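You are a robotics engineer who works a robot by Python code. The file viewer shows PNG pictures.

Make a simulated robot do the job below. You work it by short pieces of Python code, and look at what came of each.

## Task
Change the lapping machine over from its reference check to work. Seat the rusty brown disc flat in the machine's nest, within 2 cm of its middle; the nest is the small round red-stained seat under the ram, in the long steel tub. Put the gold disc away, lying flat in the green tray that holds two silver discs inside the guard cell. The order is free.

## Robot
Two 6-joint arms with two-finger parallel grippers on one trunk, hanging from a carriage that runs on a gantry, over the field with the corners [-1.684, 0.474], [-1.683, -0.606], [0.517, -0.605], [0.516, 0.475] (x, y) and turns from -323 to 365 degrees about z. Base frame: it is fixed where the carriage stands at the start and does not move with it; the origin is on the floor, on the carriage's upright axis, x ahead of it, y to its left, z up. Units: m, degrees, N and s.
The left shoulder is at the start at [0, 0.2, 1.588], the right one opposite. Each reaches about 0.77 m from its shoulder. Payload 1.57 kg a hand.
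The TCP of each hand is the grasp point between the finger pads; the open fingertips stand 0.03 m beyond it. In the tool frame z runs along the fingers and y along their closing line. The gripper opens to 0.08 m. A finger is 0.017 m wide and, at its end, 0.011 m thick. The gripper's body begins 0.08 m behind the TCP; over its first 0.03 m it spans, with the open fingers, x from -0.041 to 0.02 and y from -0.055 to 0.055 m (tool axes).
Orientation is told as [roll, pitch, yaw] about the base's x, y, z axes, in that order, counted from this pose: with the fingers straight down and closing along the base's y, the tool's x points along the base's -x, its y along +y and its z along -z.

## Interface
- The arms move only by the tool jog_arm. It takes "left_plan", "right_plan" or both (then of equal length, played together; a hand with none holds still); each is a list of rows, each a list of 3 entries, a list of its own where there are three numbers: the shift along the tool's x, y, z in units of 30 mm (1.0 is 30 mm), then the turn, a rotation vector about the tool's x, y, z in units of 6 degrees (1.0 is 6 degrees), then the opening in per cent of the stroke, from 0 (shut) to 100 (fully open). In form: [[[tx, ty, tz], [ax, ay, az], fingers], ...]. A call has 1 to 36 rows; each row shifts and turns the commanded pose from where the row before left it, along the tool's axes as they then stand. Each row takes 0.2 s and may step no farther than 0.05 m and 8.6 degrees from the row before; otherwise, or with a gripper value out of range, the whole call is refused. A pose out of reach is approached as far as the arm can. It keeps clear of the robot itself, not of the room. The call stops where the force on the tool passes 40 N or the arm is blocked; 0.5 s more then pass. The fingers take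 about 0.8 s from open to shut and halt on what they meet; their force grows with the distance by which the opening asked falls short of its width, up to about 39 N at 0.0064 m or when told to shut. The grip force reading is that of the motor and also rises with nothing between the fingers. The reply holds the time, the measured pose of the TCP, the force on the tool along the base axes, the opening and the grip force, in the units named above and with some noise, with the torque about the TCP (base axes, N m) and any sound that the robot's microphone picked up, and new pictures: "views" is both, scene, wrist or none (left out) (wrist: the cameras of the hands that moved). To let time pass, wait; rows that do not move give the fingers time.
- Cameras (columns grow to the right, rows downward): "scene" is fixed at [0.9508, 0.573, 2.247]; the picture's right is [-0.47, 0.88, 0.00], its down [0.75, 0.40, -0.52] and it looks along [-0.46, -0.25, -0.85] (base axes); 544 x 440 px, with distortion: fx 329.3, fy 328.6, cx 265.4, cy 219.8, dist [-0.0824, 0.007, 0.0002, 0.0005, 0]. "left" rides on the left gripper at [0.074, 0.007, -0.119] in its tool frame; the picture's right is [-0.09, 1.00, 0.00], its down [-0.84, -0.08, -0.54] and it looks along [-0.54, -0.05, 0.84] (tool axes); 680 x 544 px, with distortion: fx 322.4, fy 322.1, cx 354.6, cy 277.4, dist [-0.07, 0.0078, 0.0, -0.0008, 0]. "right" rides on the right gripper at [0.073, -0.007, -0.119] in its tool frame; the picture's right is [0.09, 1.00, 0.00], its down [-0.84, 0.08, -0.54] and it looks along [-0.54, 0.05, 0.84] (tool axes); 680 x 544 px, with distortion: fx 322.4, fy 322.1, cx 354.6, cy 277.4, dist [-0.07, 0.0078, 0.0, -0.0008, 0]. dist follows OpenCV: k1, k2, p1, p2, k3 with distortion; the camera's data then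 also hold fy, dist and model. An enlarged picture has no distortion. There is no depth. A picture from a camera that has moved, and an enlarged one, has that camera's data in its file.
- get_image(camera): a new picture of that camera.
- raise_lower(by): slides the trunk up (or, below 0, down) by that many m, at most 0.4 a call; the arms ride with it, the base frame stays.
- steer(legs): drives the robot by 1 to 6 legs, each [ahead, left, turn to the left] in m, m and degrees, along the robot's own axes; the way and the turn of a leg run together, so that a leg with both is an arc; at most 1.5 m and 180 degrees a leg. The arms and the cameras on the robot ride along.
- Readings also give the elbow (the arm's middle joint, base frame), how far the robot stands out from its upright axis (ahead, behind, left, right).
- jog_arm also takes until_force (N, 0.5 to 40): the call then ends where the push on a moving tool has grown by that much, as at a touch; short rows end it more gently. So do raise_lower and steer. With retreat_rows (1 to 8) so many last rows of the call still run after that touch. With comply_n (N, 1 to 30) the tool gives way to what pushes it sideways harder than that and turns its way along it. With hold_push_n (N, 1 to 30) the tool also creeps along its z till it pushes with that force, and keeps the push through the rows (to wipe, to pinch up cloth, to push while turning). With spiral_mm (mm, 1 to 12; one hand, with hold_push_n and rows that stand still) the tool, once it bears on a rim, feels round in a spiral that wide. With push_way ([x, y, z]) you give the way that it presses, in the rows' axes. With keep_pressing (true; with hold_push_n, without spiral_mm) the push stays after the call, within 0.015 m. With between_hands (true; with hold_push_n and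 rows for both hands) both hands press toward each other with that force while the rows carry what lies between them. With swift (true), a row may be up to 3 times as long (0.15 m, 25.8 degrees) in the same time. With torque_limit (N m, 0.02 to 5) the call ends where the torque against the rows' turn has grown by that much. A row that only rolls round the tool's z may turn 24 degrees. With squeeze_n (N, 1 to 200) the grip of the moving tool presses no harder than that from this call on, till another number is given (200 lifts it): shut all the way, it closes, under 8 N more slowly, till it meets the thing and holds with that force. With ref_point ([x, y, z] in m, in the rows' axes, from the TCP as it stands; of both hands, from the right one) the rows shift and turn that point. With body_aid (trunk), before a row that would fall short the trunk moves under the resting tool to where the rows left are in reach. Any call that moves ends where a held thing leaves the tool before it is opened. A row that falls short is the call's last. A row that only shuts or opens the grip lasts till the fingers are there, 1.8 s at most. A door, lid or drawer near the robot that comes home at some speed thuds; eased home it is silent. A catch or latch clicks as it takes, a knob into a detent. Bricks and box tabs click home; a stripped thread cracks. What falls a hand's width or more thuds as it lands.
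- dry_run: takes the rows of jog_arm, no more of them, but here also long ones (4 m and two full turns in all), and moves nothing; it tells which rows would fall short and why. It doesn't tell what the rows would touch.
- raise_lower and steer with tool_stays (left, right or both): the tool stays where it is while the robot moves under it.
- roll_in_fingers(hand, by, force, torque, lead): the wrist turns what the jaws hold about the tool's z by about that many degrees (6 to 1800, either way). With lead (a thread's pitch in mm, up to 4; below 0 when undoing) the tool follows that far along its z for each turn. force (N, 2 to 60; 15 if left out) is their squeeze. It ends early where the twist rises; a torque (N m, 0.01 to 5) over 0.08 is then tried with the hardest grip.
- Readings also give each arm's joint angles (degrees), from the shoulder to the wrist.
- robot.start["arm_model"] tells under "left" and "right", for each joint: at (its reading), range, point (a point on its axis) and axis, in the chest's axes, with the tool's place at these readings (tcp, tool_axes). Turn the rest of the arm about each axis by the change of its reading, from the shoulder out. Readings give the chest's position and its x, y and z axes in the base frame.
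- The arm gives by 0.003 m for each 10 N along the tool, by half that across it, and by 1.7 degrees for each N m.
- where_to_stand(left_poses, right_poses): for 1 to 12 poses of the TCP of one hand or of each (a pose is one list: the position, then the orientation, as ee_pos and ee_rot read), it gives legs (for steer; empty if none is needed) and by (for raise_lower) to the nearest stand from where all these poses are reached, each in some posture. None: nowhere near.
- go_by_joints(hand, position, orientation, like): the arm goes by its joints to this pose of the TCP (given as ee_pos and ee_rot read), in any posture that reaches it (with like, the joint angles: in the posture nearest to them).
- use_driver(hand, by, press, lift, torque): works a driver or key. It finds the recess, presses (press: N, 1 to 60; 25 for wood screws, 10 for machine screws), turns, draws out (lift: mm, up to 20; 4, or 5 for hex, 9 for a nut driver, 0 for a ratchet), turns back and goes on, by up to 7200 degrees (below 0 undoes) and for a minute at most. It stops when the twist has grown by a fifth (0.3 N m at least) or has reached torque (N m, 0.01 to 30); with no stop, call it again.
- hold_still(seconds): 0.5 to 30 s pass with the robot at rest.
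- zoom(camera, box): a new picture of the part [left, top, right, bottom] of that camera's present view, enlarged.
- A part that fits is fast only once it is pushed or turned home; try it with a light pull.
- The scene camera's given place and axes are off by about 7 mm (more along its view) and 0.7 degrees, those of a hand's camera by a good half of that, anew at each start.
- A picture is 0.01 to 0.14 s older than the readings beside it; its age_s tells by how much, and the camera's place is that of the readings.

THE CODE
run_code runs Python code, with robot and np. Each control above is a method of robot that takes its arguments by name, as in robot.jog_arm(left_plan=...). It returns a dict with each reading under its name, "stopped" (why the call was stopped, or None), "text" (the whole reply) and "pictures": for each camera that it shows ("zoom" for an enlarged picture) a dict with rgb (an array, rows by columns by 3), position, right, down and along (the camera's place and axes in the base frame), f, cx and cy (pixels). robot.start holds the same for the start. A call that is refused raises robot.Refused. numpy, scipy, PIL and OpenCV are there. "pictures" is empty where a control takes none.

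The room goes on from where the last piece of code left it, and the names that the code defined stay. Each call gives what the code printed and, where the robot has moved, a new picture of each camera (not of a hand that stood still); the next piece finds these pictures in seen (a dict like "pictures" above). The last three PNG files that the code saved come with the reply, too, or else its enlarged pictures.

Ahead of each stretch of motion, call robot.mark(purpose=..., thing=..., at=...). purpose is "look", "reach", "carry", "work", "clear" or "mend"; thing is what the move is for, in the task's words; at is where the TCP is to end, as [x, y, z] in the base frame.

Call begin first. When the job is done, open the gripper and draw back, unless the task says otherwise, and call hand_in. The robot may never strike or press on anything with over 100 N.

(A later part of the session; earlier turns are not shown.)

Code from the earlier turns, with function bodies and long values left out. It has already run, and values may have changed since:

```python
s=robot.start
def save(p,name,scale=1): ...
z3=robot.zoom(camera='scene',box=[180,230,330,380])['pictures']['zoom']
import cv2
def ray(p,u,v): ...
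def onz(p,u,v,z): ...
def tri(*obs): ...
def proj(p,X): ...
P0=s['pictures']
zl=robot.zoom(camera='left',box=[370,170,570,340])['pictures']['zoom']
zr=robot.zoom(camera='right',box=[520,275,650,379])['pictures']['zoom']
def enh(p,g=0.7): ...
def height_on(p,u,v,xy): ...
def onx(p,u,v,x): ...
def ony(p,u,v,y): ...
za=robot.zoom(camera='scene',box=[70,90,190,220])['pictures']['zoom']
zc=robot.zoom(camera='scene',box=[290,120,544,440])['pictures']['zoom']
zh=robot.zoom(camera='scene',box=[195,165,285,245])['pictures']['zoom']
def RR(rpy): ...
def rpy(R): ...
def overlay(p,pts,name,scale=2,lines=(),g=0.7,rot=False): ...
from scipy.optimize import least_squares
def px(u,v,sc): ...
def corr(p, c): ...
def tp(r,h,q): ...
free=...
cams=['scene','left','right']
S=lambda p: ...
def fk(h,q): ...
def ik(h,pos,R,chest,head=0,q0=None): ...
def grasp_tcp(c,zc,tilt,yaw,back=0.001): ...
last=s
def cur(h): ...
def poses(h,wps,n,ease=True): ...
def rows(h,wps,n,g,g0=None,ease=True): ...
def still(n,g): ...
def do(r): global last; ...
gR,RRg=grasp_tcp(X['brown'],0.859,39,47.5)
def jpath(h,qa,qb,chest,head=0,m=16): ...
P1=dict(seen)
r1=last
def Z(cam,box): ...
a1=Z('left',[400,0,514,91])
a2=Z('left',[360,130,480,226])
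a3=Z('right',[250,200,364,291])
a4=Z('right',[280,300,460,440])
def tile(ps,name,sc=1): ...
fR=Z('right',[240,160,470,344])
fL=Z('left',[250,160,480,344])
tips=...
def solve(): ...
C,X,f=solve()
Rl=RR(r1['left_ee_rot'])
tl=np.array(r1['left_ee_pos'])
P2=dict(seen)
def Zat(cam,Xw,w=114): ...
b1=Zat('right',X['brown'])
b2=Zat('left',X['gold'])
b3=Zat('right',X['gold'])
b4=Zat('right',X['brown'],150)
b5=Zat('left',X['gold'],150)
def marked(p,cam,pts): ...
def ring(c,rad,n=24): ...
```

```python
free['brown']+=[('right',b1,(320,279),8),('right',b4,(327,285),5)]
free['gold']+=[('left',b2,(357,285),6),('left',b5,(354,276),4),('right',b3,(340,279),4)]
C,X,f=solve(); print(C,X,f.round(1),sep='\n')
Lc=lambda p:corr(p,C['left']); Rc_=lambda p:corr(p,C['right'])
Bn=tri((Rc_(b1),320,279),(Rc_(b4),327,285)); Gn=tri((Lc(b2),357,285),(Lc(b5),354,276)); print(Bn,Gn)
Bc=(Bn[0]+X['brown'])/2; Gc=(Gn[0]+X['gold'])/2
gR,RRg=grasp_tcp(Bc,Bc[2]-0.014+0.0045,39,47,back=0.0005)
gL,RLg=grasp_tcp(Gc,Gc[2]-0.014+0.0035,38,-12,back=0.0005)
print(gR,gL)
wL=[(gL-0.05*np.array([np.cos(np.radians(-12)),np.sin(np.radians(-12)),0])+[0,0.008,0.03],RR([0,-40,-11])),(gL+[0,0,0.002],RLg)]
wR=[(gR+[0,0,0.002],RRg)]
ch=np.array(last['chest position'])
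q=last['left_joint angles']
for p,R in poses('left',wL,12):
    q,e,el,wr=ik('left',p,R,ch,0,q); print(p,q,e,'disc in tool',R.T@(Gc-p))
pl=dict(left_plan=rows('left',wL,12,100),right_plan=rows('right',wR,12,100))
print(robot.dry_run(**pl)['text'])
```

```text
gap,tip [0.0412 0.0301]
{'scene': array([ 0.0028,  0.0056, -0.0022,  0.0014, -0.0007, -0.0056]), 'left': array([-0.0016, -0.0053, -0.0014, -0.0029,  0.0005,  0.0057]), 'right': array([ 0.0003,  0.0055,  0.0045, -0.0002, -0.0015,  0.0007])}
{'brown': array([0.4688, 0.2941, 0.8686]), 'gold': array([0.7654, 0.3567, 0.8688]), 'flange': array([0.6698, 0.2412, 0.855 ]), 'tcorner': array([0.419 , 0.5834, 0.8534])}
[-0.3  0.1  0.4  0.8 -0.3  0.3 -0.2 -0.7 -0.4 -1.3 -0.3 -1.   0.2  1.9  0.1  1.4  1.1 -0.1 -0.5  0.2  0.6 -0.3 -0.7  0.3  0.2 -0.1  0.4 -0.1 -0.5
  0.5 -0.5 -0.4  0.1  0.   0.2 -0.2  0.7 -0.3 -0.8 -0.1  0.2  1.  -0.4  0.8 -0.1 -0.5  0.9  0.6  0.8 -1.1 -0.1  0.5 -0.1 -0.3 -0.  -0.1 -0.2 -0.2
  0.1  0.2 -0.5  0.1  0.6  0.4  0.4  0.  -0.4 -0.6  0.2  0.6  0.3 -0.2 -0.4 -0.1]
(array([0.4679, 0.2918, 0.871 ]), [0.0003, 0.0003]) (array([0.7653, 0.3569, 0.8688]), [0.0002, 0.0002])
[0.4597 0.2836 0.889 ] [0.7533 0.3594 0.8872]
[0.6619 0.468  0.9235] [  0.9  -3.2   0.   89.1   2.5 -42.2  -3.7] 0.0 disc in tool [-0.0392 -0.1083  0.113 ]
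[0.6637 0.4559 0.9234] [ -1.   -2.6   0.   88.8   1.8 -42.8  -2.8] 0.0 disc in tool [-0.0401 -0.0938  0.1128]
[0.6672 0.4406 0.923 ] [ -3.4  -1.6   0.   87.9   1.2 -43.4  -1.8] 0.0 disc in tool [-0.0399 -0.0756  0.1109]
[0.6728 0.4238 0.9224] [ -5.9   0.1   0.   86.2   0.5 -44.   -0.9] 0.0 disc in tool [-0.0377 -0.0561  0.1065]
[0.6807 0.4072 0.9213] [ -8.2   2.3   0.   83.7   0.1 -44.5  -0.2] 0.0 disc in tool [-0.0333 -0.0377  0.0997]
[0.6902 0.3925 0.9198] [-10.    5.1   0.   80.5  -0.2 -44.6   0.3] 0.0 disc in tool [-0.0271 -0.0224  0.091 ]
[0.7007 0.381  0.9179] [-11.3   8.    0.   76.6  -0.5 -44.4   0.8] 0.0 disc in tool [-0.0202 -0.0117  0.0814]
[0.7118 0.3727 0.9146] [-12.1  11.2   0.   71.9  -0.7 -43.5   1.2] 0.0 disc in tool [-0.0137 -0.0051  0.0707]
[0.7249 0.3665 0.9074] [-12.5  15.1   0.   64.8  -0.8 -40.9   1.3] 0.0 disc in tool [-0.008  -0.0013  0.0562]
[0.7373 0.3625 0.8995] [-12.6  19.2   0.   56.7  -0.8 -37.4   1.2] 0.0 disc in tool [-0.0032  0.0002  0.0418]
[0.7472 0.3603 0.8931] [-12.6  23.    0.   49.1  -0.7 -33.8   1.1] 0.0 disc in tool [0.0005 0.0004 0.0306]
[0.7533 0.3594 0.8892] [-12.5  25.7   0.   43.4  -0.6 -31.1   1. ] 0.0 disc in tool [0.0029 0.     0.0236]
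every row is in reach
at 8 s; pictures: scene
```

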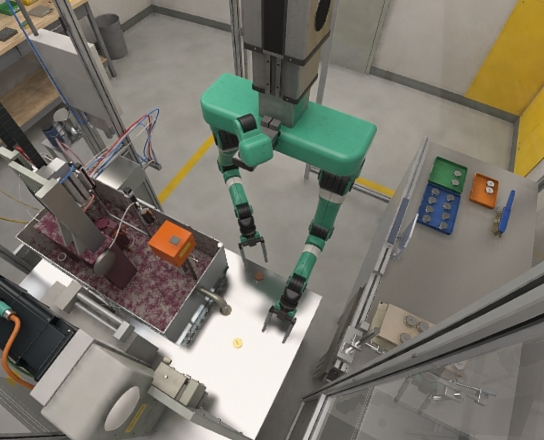

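```python
gR[2]=0.8882
wL[-1]=(gL,RLg); wR=[(gR,RRg)]
robot.mark(purpose='reach',thing='rusty brown disc and gold disc',at=gR.tolist())
r=do(robot.jog_arm(left_plan=rows('left',wL,12,100),right_plan=rows('right',wR,12,100)))
c1=Z('right',[240,150,470,334]); c2=Z('left',[250,150,480,334])
save(np.hstack([marked(c1,'right',ring(Bc,.02)),marked(c2,'left',ring(Gc,.02))]),'t1.png')
```

```text
time_s: 11.0
left_ee_pos: [0.7522, 0.3587, 0.8866]
left_ee_rot: [-0.3, -38.1, -12.0]
left_force: [-0.2, 0.2, 0.0]
left_ft_torque: [-0.01, -0.01, -0.02]
left_grip_width: 0.08
left_finger_force: 0.0
left_joint angles: [-12.2, 25.1, 0.0, 43.5, -0.3, -30.6, 0.8]
left_elbow: [0.4126, 0.4334, 1.1784]
right_ee_pos: [0.4596, 0.2835, 0.887]
right_ee_rot: [0.2, -38.9, 46.8]
right_force: [0.0, 0.1, 0.6]
right_ft_torque: [0.03, 0.01, 0.02]
right_grip_width: 0.0799
right_finger_force: 0.2
right_joint angles: [-46.4, -19.5, 0.0, 97.6, 1.1, -39.3, -1.5]
right_elbow: [0.2077, 0.0207, 1.1432]
left joints allow a turn about the tool's z of: [170.0, -170.0]
right joints allow a turn about the tool's z of: [170.0, -170.0]
trunk travel left (down, up): [-0.44, 0.196]
robot x, y, heading: [0.2566, 0.269, -0.4]
stands out: [0.527, 0.115, 0.275, 0.317]
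chest position: [0.2575, 0.2687, 1.4406]
chest axes: [[1.0, -0.0065, -0.0001], [0.0065, 1.0, 0.0], [0.0001, 0.0, 1.0]]
at 11 s; pictures: scene, right, left, t1.png
```

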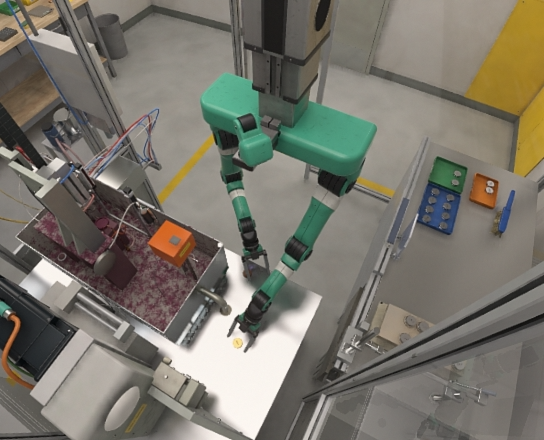

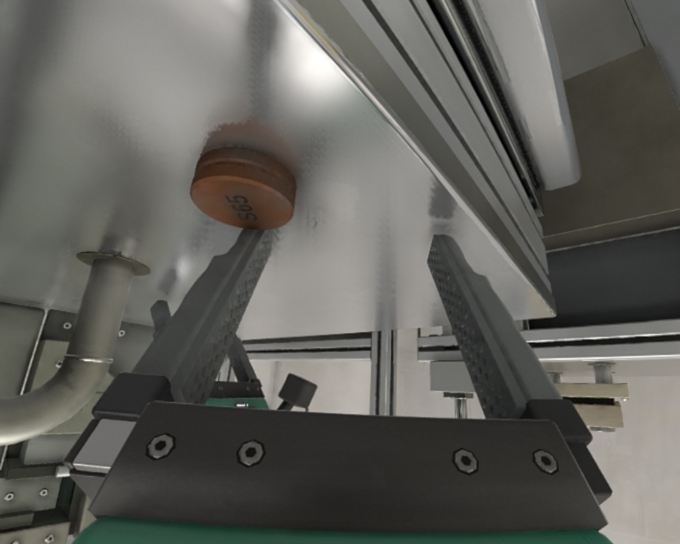

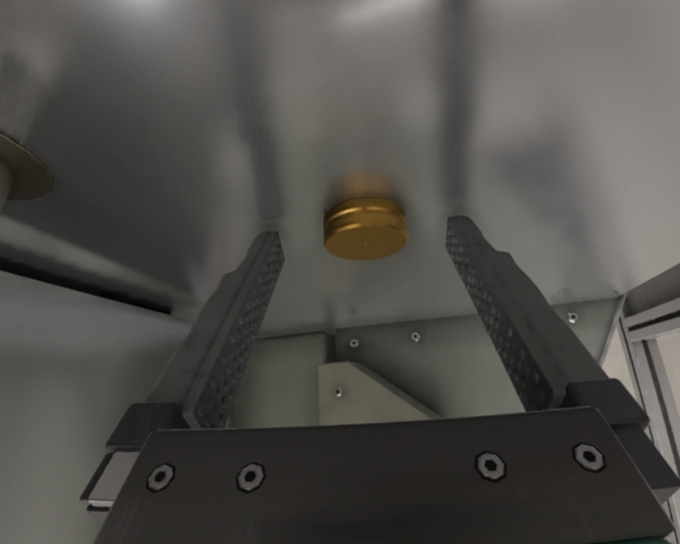

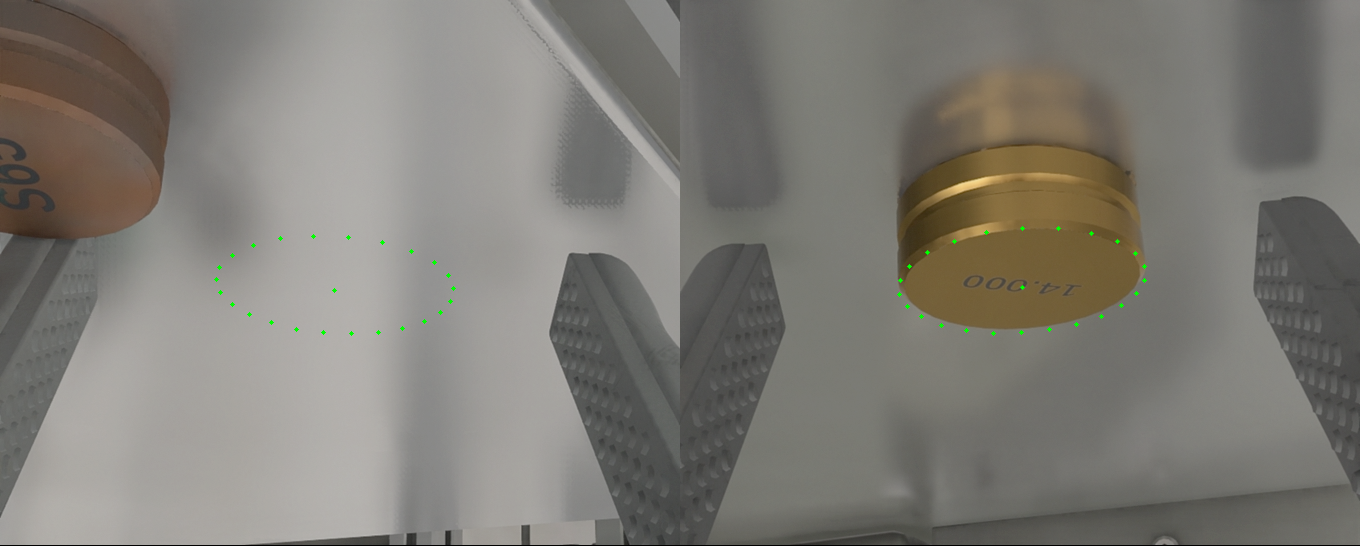

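```python
c3=Z('right',[150,110,340,262])
Bnew=onz(Rc_(seen['right']),241,209,0.8687); print(Bnew,Bnew-Bc)
p,R=cur('right'); print('in tool',R.T@(Bnew-p))
save(marked(c3,'right',ring(Bnew,.02)+ring(Bnew-[0,0,.014],.02)),'t1.png',1.5)
c4=Z('scene',[205,230,295,303]); save(marked(c4,'scene',ring(Bnew,.02)),'t2.png',1.5)
```

```text
[0.4847 0.2402 0.8687] [ 0.0163 -0.0527 -0.0011]
in tool [ 0.0227 -0.0479  0.0051]
at 11 s; pictures: t1.png, t2.png
```

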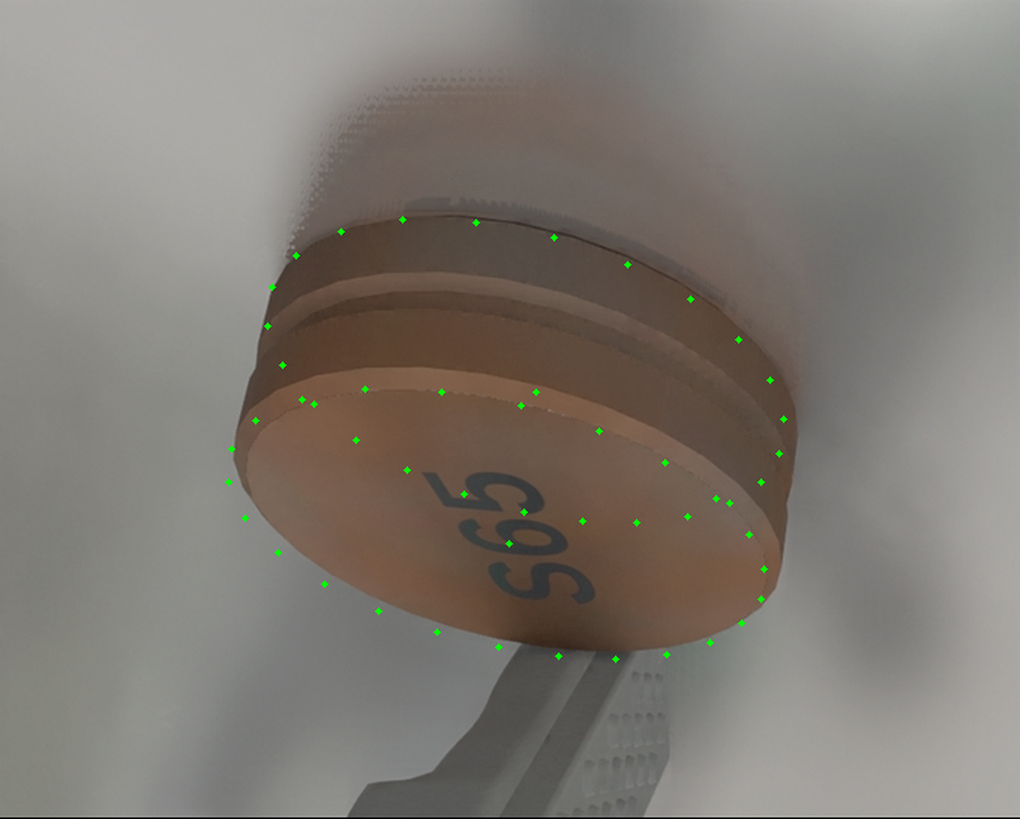

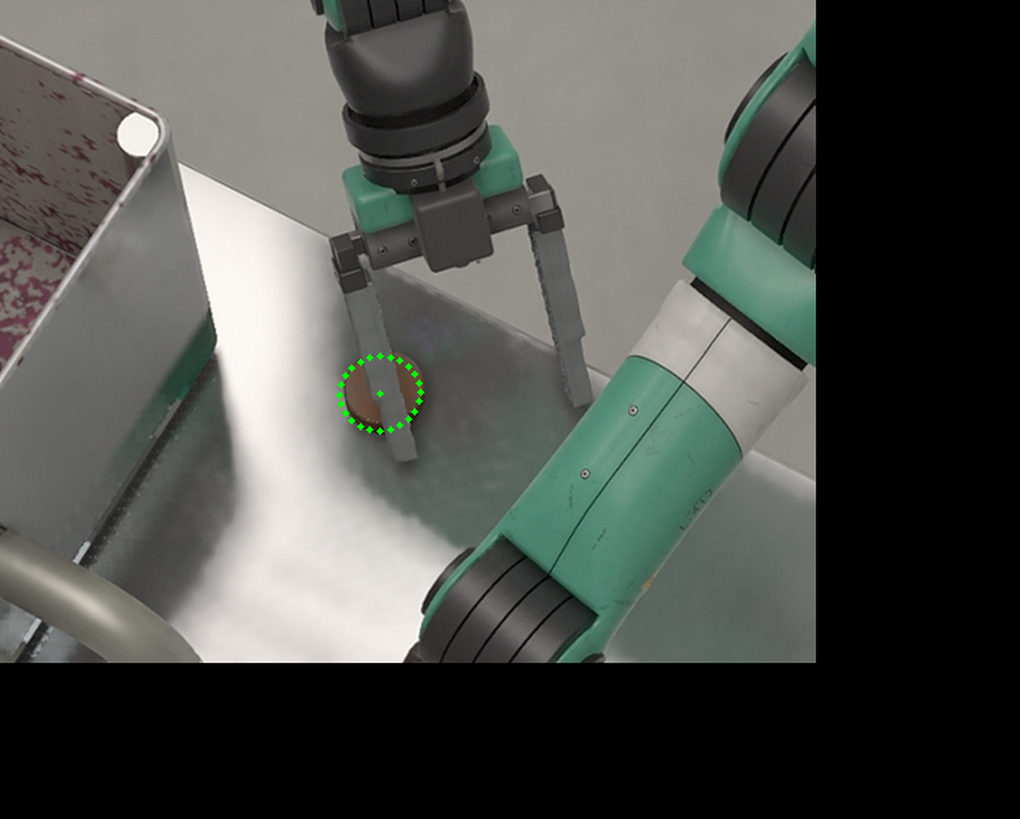

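```python
Bc=onz(Rc_(c3),*px(513,538,1.5),0.8690); print(Bc)
gR,RRg=grasp_tcp(Bc,0.8547+0.0046,39,16,back=0.0)
p,R=cur('right')
wR=[(p+[0.001,0.001,0.020],R),((p+gR)/2+[0,0,0.030],RR([0,-39,30])),(gR+[-0.002,0,0.020],RRg),(gR,RRg)]
ch=np.array(last['chest position']); q=last['right_joint angles']
def handpts(op=0.08):
    y=op/2+0.0175
    P=[(x,sy*y,z) for x in (-0.012,0.012) for sy in (-1,1) for z in (0.03,0,-0.04,-0.08,-0.1)]
    P+=[(x,sy*0.05,z) for x in (-0.022,0.022) for sy in (-1,1) for z in (-0.08,-0.125)]
    P+=[(-0.041,sy*0.02,z) for sy in (-1,0,1) for z in (-0.08,-0.1,-0.125)]
    P+=[(0.042*np.cos(a),0.042*np.sin(a),z) for a in np.linspace(0,6.283,12,endpoint=False) for z in (-0.13,-0.15,-0.17,-0.2,-0.23,-0.26)]
    P+=[(x,yy,z) for x,z in ((0.087,-0.11),(0.1,-0.135),(0.1,-0.146),(0.083,-0.156)) for yy in (-0.022,0.022)]
    return np.array(P)
def boxd(P,lo,hi): return np.linalg.norm(np.maximum(0,np.maximum(np.array(lo)-P,P-np.array(hi))),axis=1).min()
for p2,R2 in poses('right',wR,13):
    q,e,el,wr=ik('right',p2,R2,ch,0,q); print(p2,q,e,'tub',boxd(p2+handpts()@R2.T,[0.489,-0.65,0.85],[0.9,0.154,1.1]).round(3))
pl=dict(left_plan=still(13,0),right_plan=rows('right',wR,13,100))
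print(robot.dry_run(**pl)['text'])
```

```text
[0.4831 0.2397 0.869 ]
[0.4598 0.2841 0.8936] [-46.4 -19.8   0.   99.4   0.7 -40.7  -0.8] 0.0 tub 0.053
[0.4603 0.2845 0.9031] [-46.4 -20.3   0.  102.1   0.7 -42.9  -0.8] 0.0 tub 0.053
[0.4609 0.2842 0.9086] [-46.3 -20.5   0.  103.6   0.5 -44.2  -0.6] 0.0 tub 0.052
[0.4619 0.281  0.9122] [-47.4 -21.    0.  104.8  -2.5 -45.    4.1] 0.0 tub 0.052
[0.4631 0.2744 0.9152] [-49.7 -21.6   0.  106.   -8.5 -46.1  13.7] 0.0 tub 0.052
[0.4644 0.2661 0.917 ] [-52.7 -22.1   0.  106.7 -15.6 -48.2  25.2] 0.0 tub 0.049
[0.4657 0.2583 0.9174] [-55.  -22.3   0.  106.9 -21.  -50.5  34.5] 0.0 tub 0.045
[0.4669 0.2493 0.9161] [-57.2 -22.2   0.  106.6 -25.8 -53.3  43.5] 0.0 tub 0.039
[0.4679 0.2411 0.9133] [-58.5 -22.2   0.  105.6 -29.3 -55.   50.7] 0.0013 tub 0.032
[0.4689 0.2368 0.9096] [-58.7 -22.    0.  104.4 -30.8 -55.   54. ] 0.0028 tub 0.028
[0.4699 0.2364 0.904 ] [-59.  -21.4   0.  102.8 -31.5 -55.   55.2] 0.0008 tub 0.027
[0.4708 0.2364 0.8946] [-58.9 -20.6   0.  100.1 -32.2 -53.5  56.5] 0.0 tub 0.027
[0.4713 0.2364 0.888 ] [-58.8 -20.2   0.   98.1 -32.8 -52.1  57.3] 0.0 tub 0.027
right hand would fall short: row 10 (row 10: joint 5 at its end (1 is at the shoulder); short by 0.003 m and 2.0 degrees; another posture of the arm reaches the last pose; with body_aid the robot looks for a place from which the rows are in reach)
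at 11 s; pictures: scene
```

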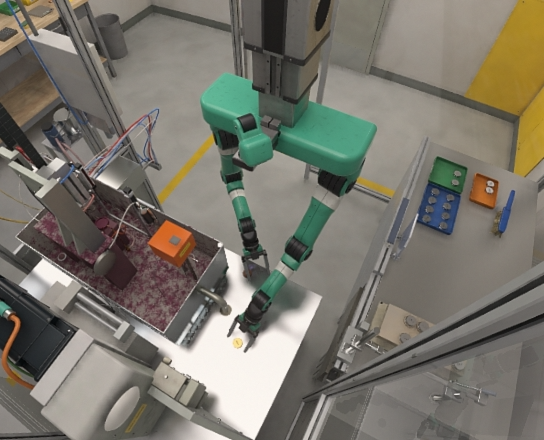

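```python
Bc=np.array([0.4837,0.2399,0.8688])
gR,RRg=grasp_tcp(Bc,0.8547+0.0046,39,22,back=0.0)
wR=[(p+[0.001,0.001,0.018],R),((p+gR)/2+[0,0,0.026],RR([0,-40,34])),(gR+[-0.002,0,0.017],RR([0,-39.5,23])),(gR,RRg)]
q=last['right_joint angles']
for p2,R2 in poses('right',wR,12):
    q,e,el,wr=ik('right',p2,R2,ch,0,q); print(p2,q,e,'tub',boxd(p2+handpts(0.062)@R2.T,[0.489,-0.65,0.85],[0.9,0.154,1.1]).round(3))
rp=rows('right',wR,12,100)
for i,g in enumerate([100,100,100,94,88,82,77,77,77,77,77,77]): rp[i][2]=g
pl=dict(left_plan=still(12,0),right_plan=rp)
print(robot.dry_run(**pl)['text'])
```

```text
[0.4598 0.2841 0.8932] [-46.4 -19.8   0.   99.3   0.7 -40.6  -0.8] 0.0 tub 0.061
[0.4603 0.2845 0.902 ] [-46.4 -20.2   0.  101.8   0.7 -42.7  -0.8] 0.0 tub 0.061
[0.461  0.2839 0.9067] [-46.3 -20.4   0.  103.1   0.5 -43.7  -0.5] 0.0 tub 0.06
[0.4623 0.2793 0.9099] [-47.1 -21.2   0.  104.2  -2.6 -43.9   4.3] 0.0 tub 0.058
[0.4639 0.2707 0.9123] [-48.9 -22.2   0.  105.2  -8.4 -44.   13.2] 0.0 tub 0.056
[0.4656 0.2612 0.9134] [-50.7 -23.    0.  105.8 -14.4 -44.8  22.6] 0.0 tub 0.052
[0.4671 0.252  0.9128] [-51.9 -23.5   0.  105.9 -18.8 -46.   29.9] 0.0 tub 0.046
[0.4684 0.2421 0.9105] [-52.8 -23.9   0.  105.6 -22.6 -47.3  36.5] 0.0 tub 0.04
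[0.4697 0.2362 0.907 ] [-53.4 -23.7   0.  104.8 -25.  -48.2  41. ] 0.0 tub 0.034
[0.4708 0.2353 0.9023] [-53.8 -23.1   0.  103.4 -26.1 -48.2  43.1] 0.0 tub 0.034
[0.4717 0.2353 0.894 ] [-53.8 -22.3   0.  100.9 -26.9 -47.1  44.5] 0.0 tub 0.033
[0.4723 0.2353 0.888 ] [-53.6 -21.8   0.   99.2 -27.2 -46.1  45.1] 0.0 tub 0.033
every row is in reach
at 11 s; pictures: scene
```

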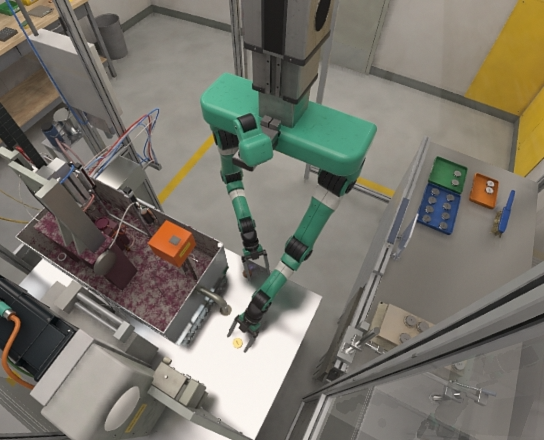

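```python
robot.mark(purpose='mend',thing='rusty brown disc',at=gR.tolist())
r=do(robot.jog_arm(**pl))
c1=Z('right',[240,150,470,334]); c2=Z('left',[250,150,480,334])
save(np.hstack([marked(c1,'right',ring(Bc,.02)),marked(c2,'left',ring(Gc,.02))]),'t1.png')
```

```text
time_s: 13.7
left_ee_pos: [0.7523, 0.3587, 0.8866]
left_ee_rot: [-0.3, -38.1, -12.0]
left_force: [1.0, 0.1, 0.1]
left_ft_torque: [0.03, -0.01, 0.02]
left_grip_width: 0.039
left_finger_force: 38.4
left_joint angles: [-12.3, 25.1, 0.0, 43.6, -0.3, -30.6, 0.8]
left_elbow: [0.4126, 0.4334, 1.1784]
right_ee_pos: [0.4713, 0.2343, 0.8889]
right_ee_rot: [0.1, -39.0, 22.0]
right_force: [0.0, 0.2, 0.5]
right_ft_torque: [0.0, -0.01, 0.01]
right_grip_width: 0.062
right_finger_force: 0.1
right_joint angles: [-53.6, -22.0, 0.0, 99.5, -27.0, -46.0, 44.7]
right_elbow: [0.2079, 0.0035, 1.1473]
left joints allow a turn about the tool's z of: [170.0, -170.0]
right joints allow a turn about the tool's z of: [120.0, -210.0]
trunk travel left (down, up): [-0.44, 0.196]
robot x, y, heading: [0.2566, 0.269, -0.4]
stands out: [0.523, 0.114, 0.275, 0.333]
chest position: [0.2576, 0.2687, 1.4406]
chest axes: [[1.0, -0.0065, 0.0], [0.0065, 1.0, 0.0], [0.0, 0.0, 1.0]]
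at 14 s; pictures: scene, right, left, t1.png
```

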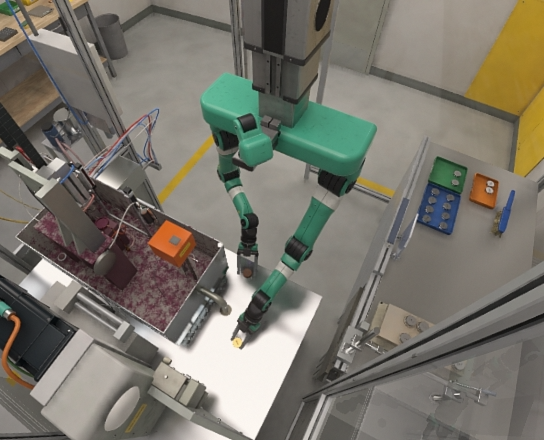

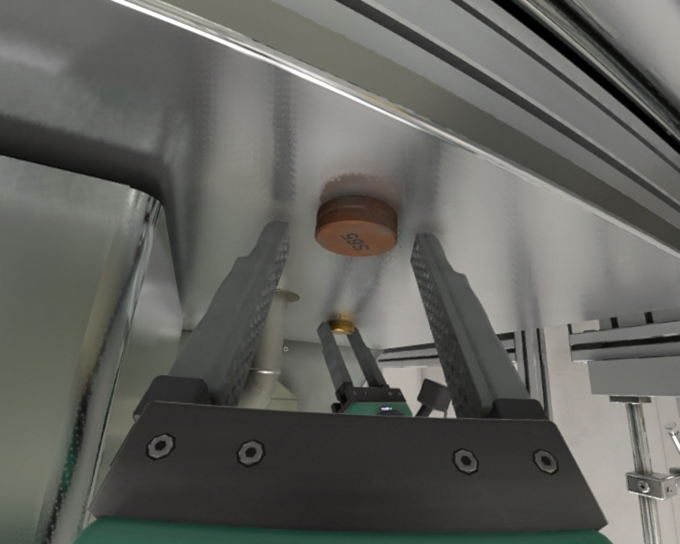

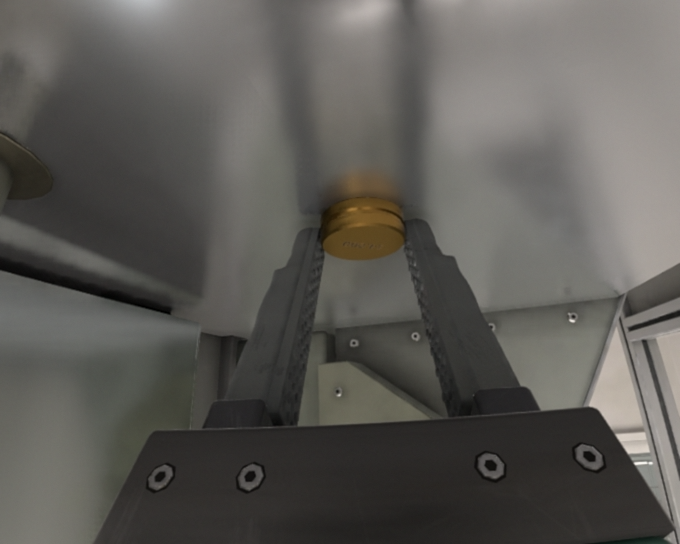

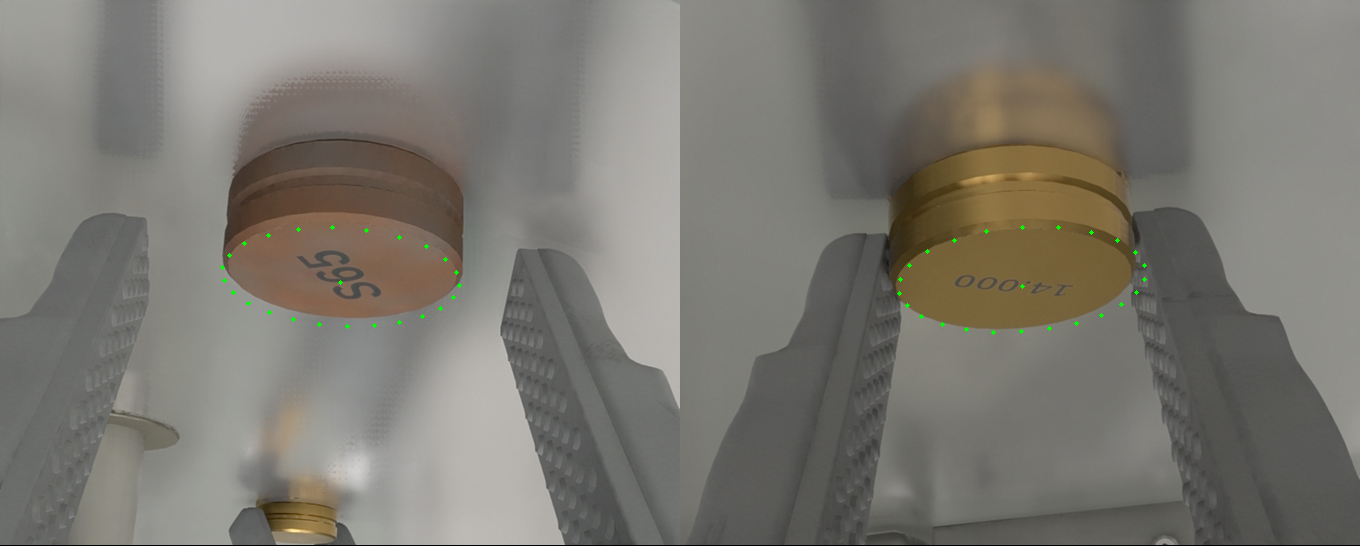

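```python
pL,RL=cur('left'); gold_in=RL.T@(onz(Lc(c2),334,285,0.8688)-pL); RLgrip=RL.copy(); print(gold_in)
p,R=cur('right'); tgt=p+0.0025*R[:,1]+[0,0,-0.0012]
robot.mark(purpose='reach',thing='rusty brown disc',at=tgt.tolist())
rp=rows('right',[(tgt,R)],2,60); rp[0][2]=70
r=do(robot.jog_arm(right_plan=rp+still(2,0)))
c1=Z('right',[240,150,470,334]); save(marked(c1,'right',ring(Bc,.02)),'t1.png',1.5)
```

```text
[ 0.001  -0.0002  0.0218]
time_s: 15.0
left_ee_pos: [0.7523, 0.3587, 0.8866]
left_ee_rot: [-0.3, -38.1, -12.0]
left_force: [-0.1, 0.0, -0.6]
left_mean force: [0.13, 0.24, 0.48]
left_ft_torque: [-0.01, -0.01, 0.03]
left_grip_width: 0.039
left_finger_force: 38.7
left_joint angles: [-12.2, 25.1, 0.0, 43.5, -0.3, -30.6, 0.8]
left_elbow: [0.4126, 0.4334, 1.1784]
right_ee_pos: [0.4697, 0.2365, 0.8877]
right_ee_rot: [0.0, -39.0, 22.0]
right_force: [-0.2, 0.2, -0.2]
right_mean force: [-0.38, -0.05, 0.37]
right_ft_torque: [0.01, -0.04, 0.02]
right_grip_width: 0.0387
right_finger_force: 38.5
right_joint angles: [-54.9, -21.7, 0.0, 99.0, -27.9, -46.4, 46.3]
right_elbow: [0.213, 0.0034, 1.1455]
right joints allow a turn about the tool's z of: [120.0, -220.0]
trunk travel left (down, up): [-0.44, 0.196]
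robot x, y, heading: [0.2566, 0.269, -0.4]
stands out: [0.523, 0.111, 0.275, 0.333]
chest position: [0.2575, 0.2687, 1.4406]
chest axes: [[1.0, -0.0065, 0.0], [0.0065, 1.0, 0.0], [0.0, 0.0, 1.0]]
at 15 s; pictures: scene, right, t1.png
```

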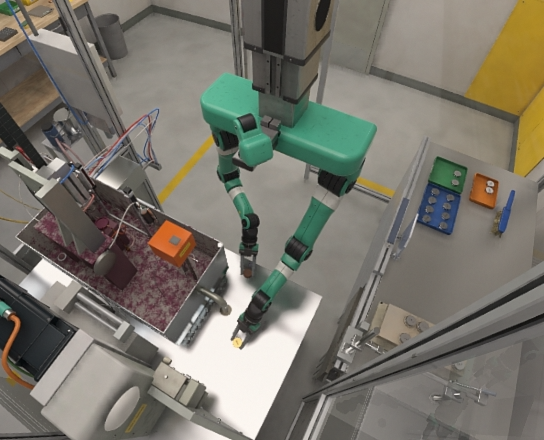

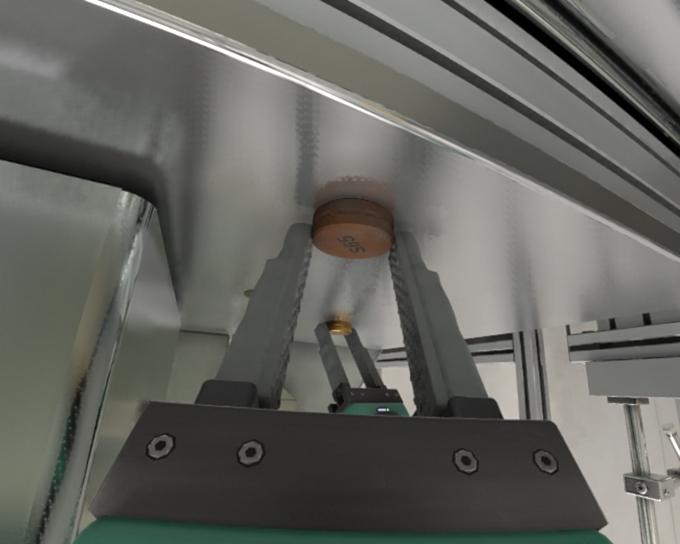

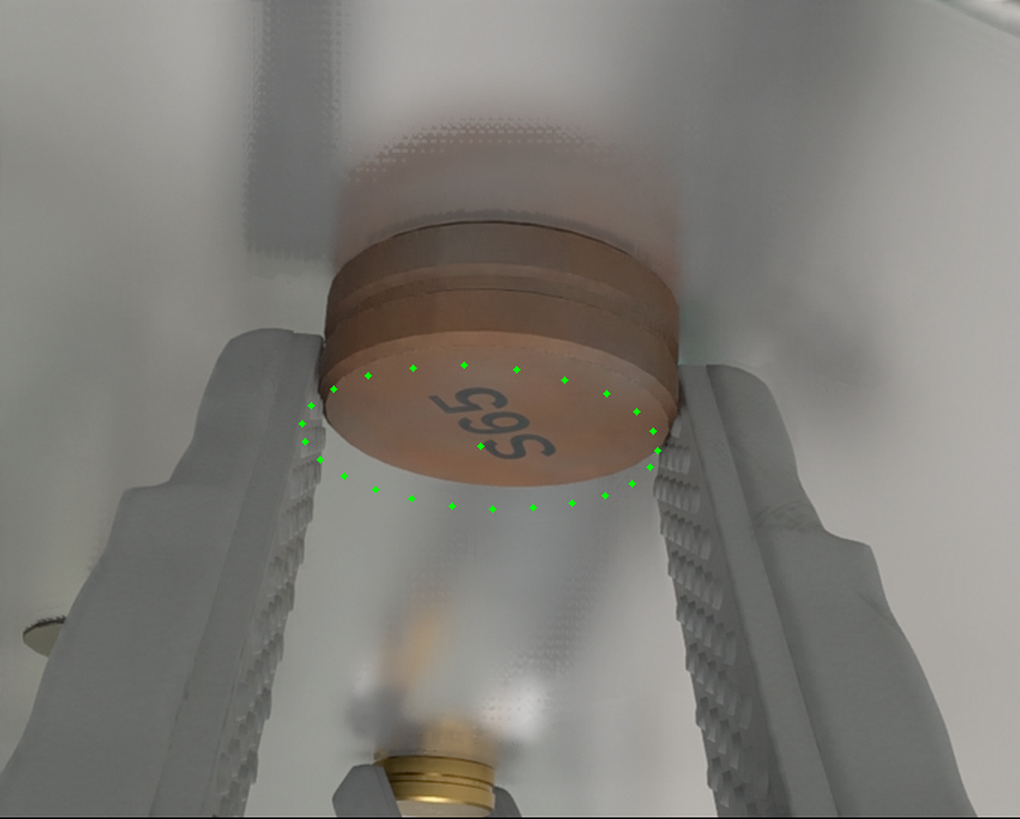

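```python
pR,RRgrip=cur('right')
zs=[Z('right',[240,150,470,334]) for _ in range(3)]
for z_ in zs+[c1]: print(z_['position'],z_['along'],RRgrip.T@(onz(Rc_(z_),*px(499,424,1.5),0.8688)-pR))
def un(u,v): return (679.5-u/2,543.5-v/2)
print('rail end',tri((S(zc),*px(697,478,2.4)),(Rc_(P1['right']),*un(298,487))))
print('fixture foot',tri((S(zc),*px(618,724,2.4)),(Rc_(fR),*px(950,970,2))))
F=tri((S(zc),*px(618,724,2.4)),(Rc_(fR),*px(950,970,2)))[0]; print('top',height_on(S(zc),*px(706,662,2.4),F[:2]))
print('shield top',tri((S(zc),*px(831,304,2.4)),(Rc_(P1['right']),*un(10,358))))
print('guard post right',onz(Rc_(P0['right']),76,122,0.0),'left',onz(S(zc),*px(485,880,2.4),0))
PF=onz(Rc_(P0['right']),76,122,0.0)
print('post',height_on(S(za),*px(900,900,2.4),PF[:2]),height_on(S(za),*px(450,50,2.4),PF[:2]))
for yy in (-0.6,-0.7,-0.8): print('hoses',ony(S(za),*px(890,178,2.4),yy),ony(S(za),*px(915,640,2.4),yy),ony(S(za),*px(620,330,2.4),yy))
save(np.rot90(enh(P2['right']),2),'r.png',2)
```

```text
[0.3499 0.1811 0.9327] [ 0.8609  0.4021 -0.3117] [ 0.0057 -0.0004  0.0197]
[0.3499 0.1811 0.9327] [ 0.8609  0.4021 -0.3117] [ 0.0057 -0.0004  0.0197]
[0.3499 0.1811 0.9327] [ 0.8609  0.4021 -0.3117] [ 0.0057 -0.0004  0.0197]
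[0.3499 0.1811 0.9327] [ 0.8609  0.4021 -0.3117] [ 0.0057 -0.0004  0.0197]
rail end (array([0.2251, 0.741 , 0.9155]), [0.0012, 0.0012])
fixture foot (array([0.6035, 0.7552, 0.9438]), [0.0028, 0.0028])
top [0.6064 0.7605 1.2906]
shield top (array([-0.034 ,  0.806 ,  1.0735]), [0.0007, 0.0007])
guard post right [ 0.4507 -0.8802  0.    ] left [0.757  0.7512 0.    ]
post [ 0.1446 -0.6839  0.403 ] [ 0.162  -0.7016  1.2781]
hoses [-0.0357 -0.6     1.0834] [ 0.0877 -0.6     0.7358] [ 0.2047 -0.6     1.1417]
hoses [-0.1197 -0.7     0.984 ] [ 0.0141 -0.7     0.6067] [ 0.1411 -0.7     1.0473]
hoses [-0.2038 -0.8     0.8845] [-0.0595 -0.8     0.4777] [ 0.0775 -0.8     0.9528]
at 15 s; pictures: r.png
```

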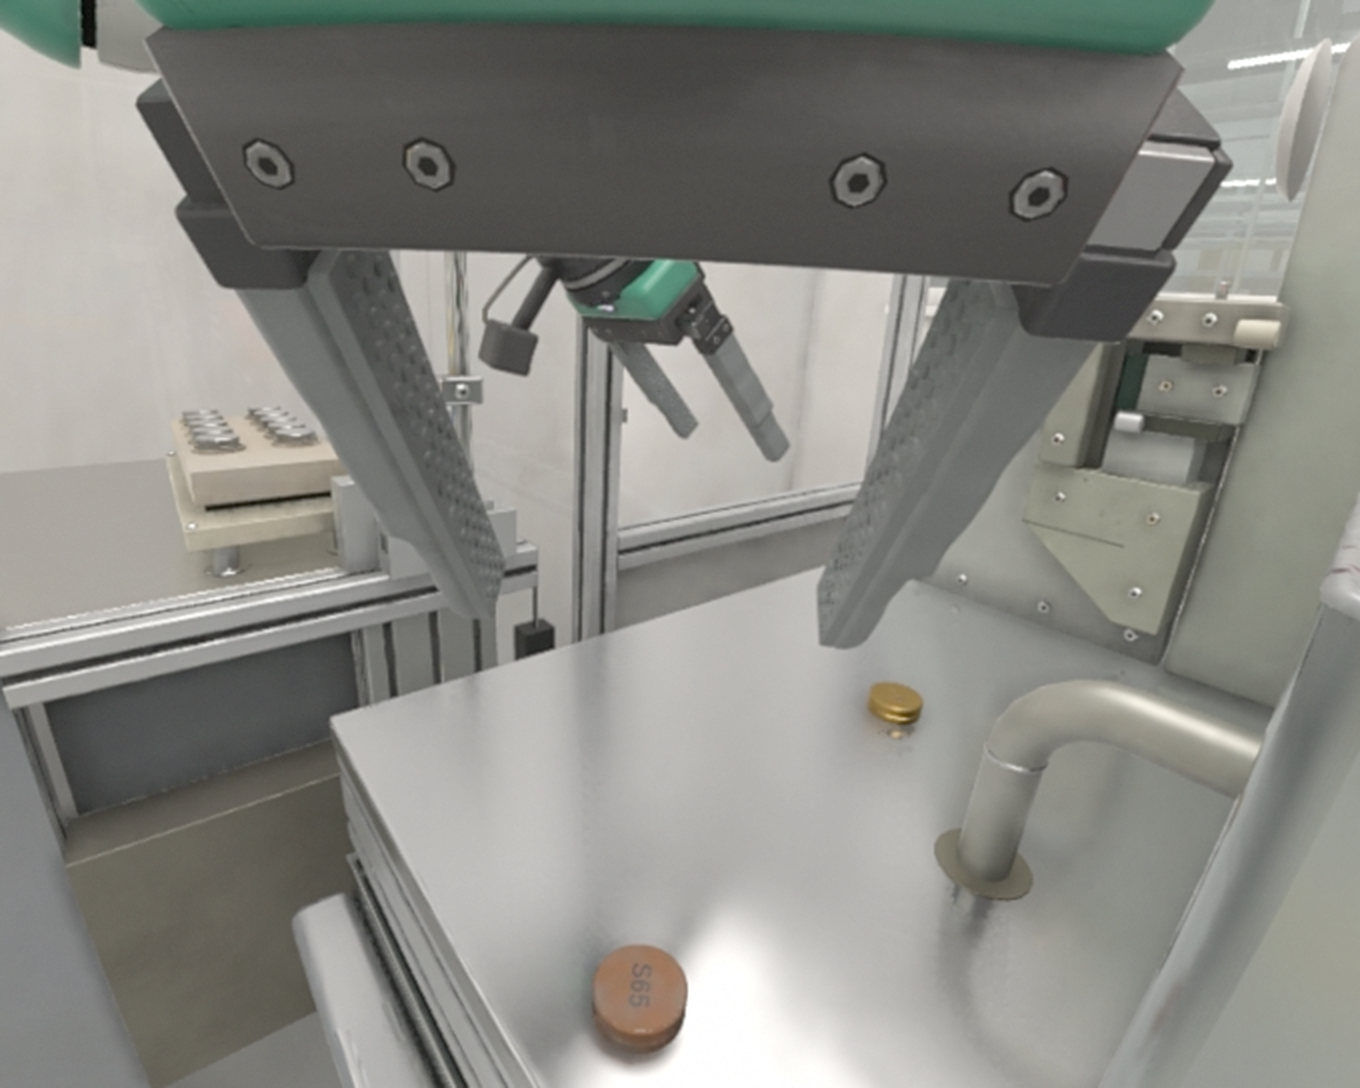

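```python
brown_in=np.array([0.004,-0.0003,0.0225]); zgripR=pR[2]-0.8547; zgripL=pL[2]-0.8547
robot.mark(purpose='carry',thing='rusty brown disc to the nest (gold disc in the other hand)',at=[0.634,-0.379,1.087])
r=do(robot.raise_lower(by=0.19))
ch=np.array(last['chest position'])
wR=[(np.array([ch[0]+0.18,ch[1]-0.085,1.15]),RR([0,-41,22]))]
wL=[(np.array([ch[0]+0.39,ch[1]+0.26,1.09]),RR([0,-38,10])),(np.array([ch[0]+0.24,ch[1]+0.39,1.09]),RR([0,-38,38]))]
for h,w in (('right',wR),('left',wL)):
    q=last[h+'_joint angles']
    for p2,R2 in poses(h,w,14):
        q,e,el,wr=ik(h,p2,R2,ch,0,q); print(h,p2,q,e,el)
pl=dict(left_plan=rows('left',wL,14,0),right_plan=rows('right',wR,14,0))
print(robot.dry_run(**pl)['text'])
```

```text
time_s: 17.8
left_ee_pos: [0.7513, 0.3584, 1.075]
left_ee_rot: [-0.3, -38.0, -11.9]
left_force: [-0.6, -0.3, -2.9]
left_ft_torque: [-0.04, 0.06, 0.0]
left_grip_width: 0.039
left_finger_force: 39.6
left_joint angles: [-12.3, 25.1, 0.0, 43.4, -0.3, -30.5, 0.8]
left_elbow: [0.4144, 0.4323, 1.371]
right_ee_pos: [0.4705, 0.2377, 1.0779]
right_ee_rot: [0.0, -39.0, 22.0]
right_force: [0.0, -0.3, -1.1]
right_ft_torque: [-0.02, 0.03, 0.0]
right_grip_width: 0.0387
right_finger_force: 39.1
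right_joint angles: [-55.1, -21.7, 0.0, 98.9, -28.0, -46.5, 46.6]
right_elbow: [0.2097, 0.0015, 1.3366]
trunk travel left (down, up): [-0.63, 0.006]
robot x, y, heading: [0.2566, 0.269, -0.4]
stands out: [0.523, 0.111, 0.275, 0.333]
chest position: [0.2573, 0.2683, 1.6303]
chest axes: [[1.0, -0.0065, -0.0001], [0.0065, 1.0, 0.0], [0.0001, 0.0, 1.0]]
right [0.4695 0.2361 1.0801] [-54.7 -22.1   0.   99.9 -27.8 -47.   46.3] 0.0 [0.2094 0.001  1.3371]
right [0.4679 0.2335 1.0835] [-54.7 -22.9   0.  101.2 -27.6 -47.4  46. ] 0.0 [ 0.2071 -0.0022  1.3382]
right [0.4658 0.23   1.088 ] [-54.7 -23.9   0.  102.9 -27.4 -47.9  45.6] 0.0 [ 0.204  -0.0065  1.3398]
right [0.4633 0.2259 1.0936] [-54.7 -25.2   0.  105.  -27.2 -48.5  45.2] 0.0 [ 0.2003 -0.0116  1.3419]
right [0.4604 0.2211 1.0999] [-54.6 -26.6   0.  107.2 -27.  -49.1  44.7] 0.0 [ 0.1961 -0.0174  1.3445]
right [0.4572 0.2159 1.1068] [-54.6 -28.1   0.  109.7 -26.8 -49.7  44.3] 0.0 [ 0.1916 -0.0235  1.3474]
right [0.4539 0.2105 1.1139] [-54.5 -29.7   0.  112.1 -26.7 -50.3  43.8] 0.0 [ 0.187  -0.0298  1.3506]
right [0.4506 0.2051 1.1211] [-54.4 -31.3   0.  114.5 -26.5 -50.8  43.4] 0.0 [ 0.1824 -0.0359  1.3541]
right [0.4474 0.1999 1.128 ] [-54.3 -32.8   0.  116.7 -26.4 -51.3  43. ] 0.0 [ 0.178  -0.0418  1.3576]
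right [0.4445 0.1951 1.1343] [-54.2 -34.2   0.  118.7 -26.2 -51.7  42.6] 0.0 [ 0.1739 -0.047   1.361 ]
right [0.442  0.191  1.1399] [-54.2 -35.4   0.  120.5 -26.1 -52.   42.3] 0.0 [ 0.1704 -0.0516  1.3641]
right [0.4399 0.1875 1.1444] [-54.1 -36.5   0.  121.9 -26.1 -52.2  42.1] 0.0 [ 0.1675 -0.0552  1.3668]
right [0.4383 0.1849 1.1478] [-54.  -37.2   0.  122.9 -26.  -52.3  41.9] 0.0 [ 0.1653 -0.0579  1.3689]
right [0.4373 0.1833 1.15  ] [-54.  -37.7   0.  123.6 -26.  -52.4  41.8] 0.0 [ 0.1639 -0.0597  1.3702]
left [0.7461 0.3701 1.0764] [-11.4  23.3   0.   46.8  -0.3 -32.1   0.8] 0.0 [0.4047 0.4382 1.3652]
left [0.7375 0.3881 1.0785] [ -9.5  19.6   0.   53.5  -0.4 -35.1   0.9] 0.0 [0.3886 0.4458 1.3562]
left [0.7255 0.4116 1.0812] [ -7.   15.4   0.   60.7  -0.6 -38.2   1.2] 0.0 [0.3693 0.4541 1.3472]
left [0.71   0.4393 1.0843] [ -3.9  11.    0.   68.   -0.8 -41.    1.4] 0.0 [0.3478 0.4618 1.3394]
left [0.691  0.4695 1.0872] [ -0.2   6.6   0.   74.7  -1.1 -43.3   1.8] 0.0 [0.3253 0.4677 1.3333]
left [0.6692 0.5005 1.0893] [  4.    2.3   0.   80.5  -1.3 -44.9   2.2] 0.0 [0.3028 0.4711 1.329 ]
left [0.6453 0.5307 1.09  ] [  8.5  -1.7   0.   85.3  -1.6 -45.7   2.6] 0.0 [0.2816 0.4716 1.3266]
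left [0.6196 0.5592 1.09  ] [ 13.4  -5.4   0.   89.2  -1.8 -45.9   2.9] 0.0 [0.2621 0.469  1.3256]
left [0.5931 0.5852 1.09  ] [ 18.5  -8.7   0.   92.6  -1.7 -45.8   2.8] 0.0 [0.245  0.4638 1.3259]
left [0.5671 0.6079 1.09  ] [ 23.6 -11.6   0.   95.2  -1.5 -45.6   2.4] 0.0 [0.2313 0.4565 1.3269]
left [0.5433 0.6268 1.09  ] [ 28.6 -14.    0.   97.2  -1.  -45.2   1.6] 0.0 [0.2214 0.4484 1.3283]
left [0.523  0.6414 1.09  ] [ 33.  -15.8   0.   98.6  -0.4 -44.8   0.6] 0.0 [0.2151 0.4406 1.3298]
left [0.5074 0.6519 1.09  ] [ 36.5 -17.1   0.   99.6   0.2 -44.5  -0.4] 0.0 [0.2116 0.4341 1.3309]
left [0.4973 0.6583 1.09  ] [ 38.8 -17.8   0.  100.2   0.7 -44.4  -1.1] 0.0 [0.21   0.4299 1.3317]
every row is in reach
at 18 s; pictures: scene, right, left
```

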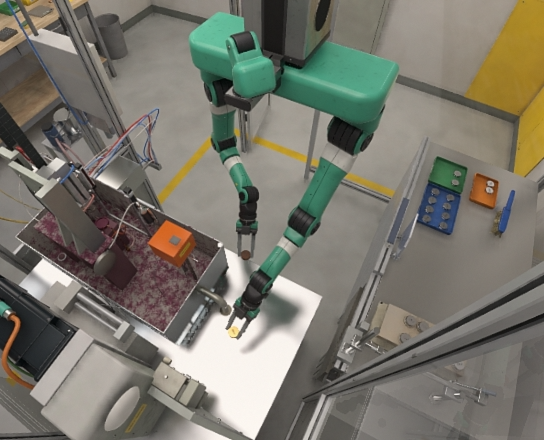

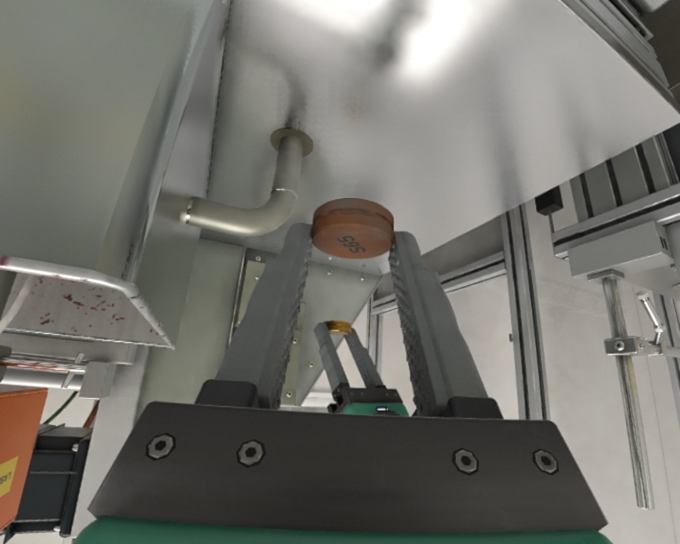

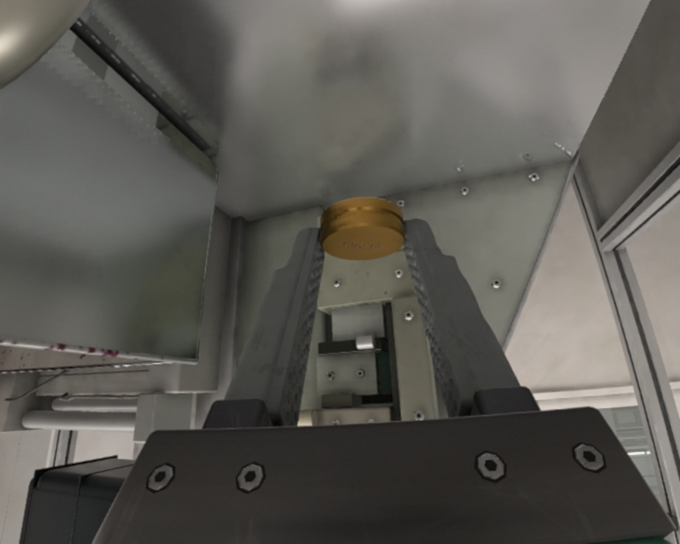

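```python
P3=dict(seen)
robot.mark(purpose='carry',thing='rusty brown disc to the nest (gold disc in the other hand)',at=[0.634,-0.379,1.087])
r=do(robot.jog_arm(**pl))
ok=r['stopped'] is None and np.linalg.norm(cur('left')[0]-wL[-1][0])<0.01 and np.linalg.norm(cur('right')[0]-wR[-1][0])<0.01 and r['left_grip_width']>0.035 and r['right_grip_width']>0.035
if ok: r=do(robot.steer(legs=[[-0.105,-0.445,0]]))
```

```text
time_s: 21.2
left_ee_pos: [0.495, 0.657, 1.0911]
left_ee_rot: [-0.2, -38.0, 38.0]
left_force: [1.0, -0.1, -1.4]
left_ft_torque: [-0.02, 0.04, 0.0]
left_grip_width: 0.039
left_finger_force: 38.4
left_joint angles: [39.5, -18.6, 0.0, 101.1, 1.1, -44.6, -1.6]
left_elbow: [0.2078, 0.4272, 1.3327]
right_ee_pos: [0.4365, 0.1828, 1.1511]
right_ee_rot: [-0.3, -41.5, 22.2]
right_force: [-0.4, 0.3, -1.0]
right_ft_torque: [-0.01, 0.02, -0.01]
right_grip_width: 0.0387
right_finger_force: 38.9
right_joint angles: [-55.8, -37.9, 0.0, 123.5, -27.5, -52.7, 43.7]
right_elbow: [0.1675, -0.0611, 1.3722]
left joints allow a turn about the tool's z of: [170.0, -170.0]
right joints allow a turn about the tool's z of: [130.0, -210.0]
trunk travel left (down, up): [-0.63, 0.006]
robot x, y, heading: [0.2566, 0.269, -0.4]
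stands out: [0.277, 0.156, 0.429, 0.402]
chest position: [0.2573, 0.2683, 1.6303]
chest axes: [[1.0, -0.0065, -0.0001], [0.0065, 1.0, -0.0001], [0.0001, 0.0001, 1.0]]
time_s: 24.0
left_ee_pos: [0.386, 0.2103, 1.0916]
left_ee_rot: [0.0, -38.0, 38.1]
left_force: [-0.1, -0.2, -1.3]
left_ft_torque: [-0.02, 0.05, -0.01]
left_grip_width: 0.039
left_finger_force: 38.8
left_joint angles: [39.7, -18.5, 0.0, 101.2, 1.2, -44.6, -1.9]
left_elbow: [0.1017, -0.0204, 1.3325]
right_ee_pos: [0.3258, -0.2619, 1.1508]
right_ee_rot: [-0.4, -41.3, 22.3]
right_force: [0.2, 0.6, -0.3]
right_ft_torque: [0.0, 0.06, -0.03]
right_grip_width: 0.0387
right_finger_force: 38.9
right_joint angles: [-55.8, -37.9, 0.0, 123.5, -27.5, -52.7, 43.7]
right_elbow: [0.0545, -0.5093, 1.3706]
trunk travel left (down, up): [-0.63, 0.006]
robot x, y, heading: [0.1459, -0.1764, -0.3]
stands out: [0.277, 0.156, 0.43, 0.402]
chest position: [0.1486, -0.1774, 1.6296]
chest axes: [[1.0, -0.0052, -0.0001], [0.0052, 1.0, 0.0], [0.0001, 0.0, 1.0]]
at 24 s; pictures: scene, right, left
```

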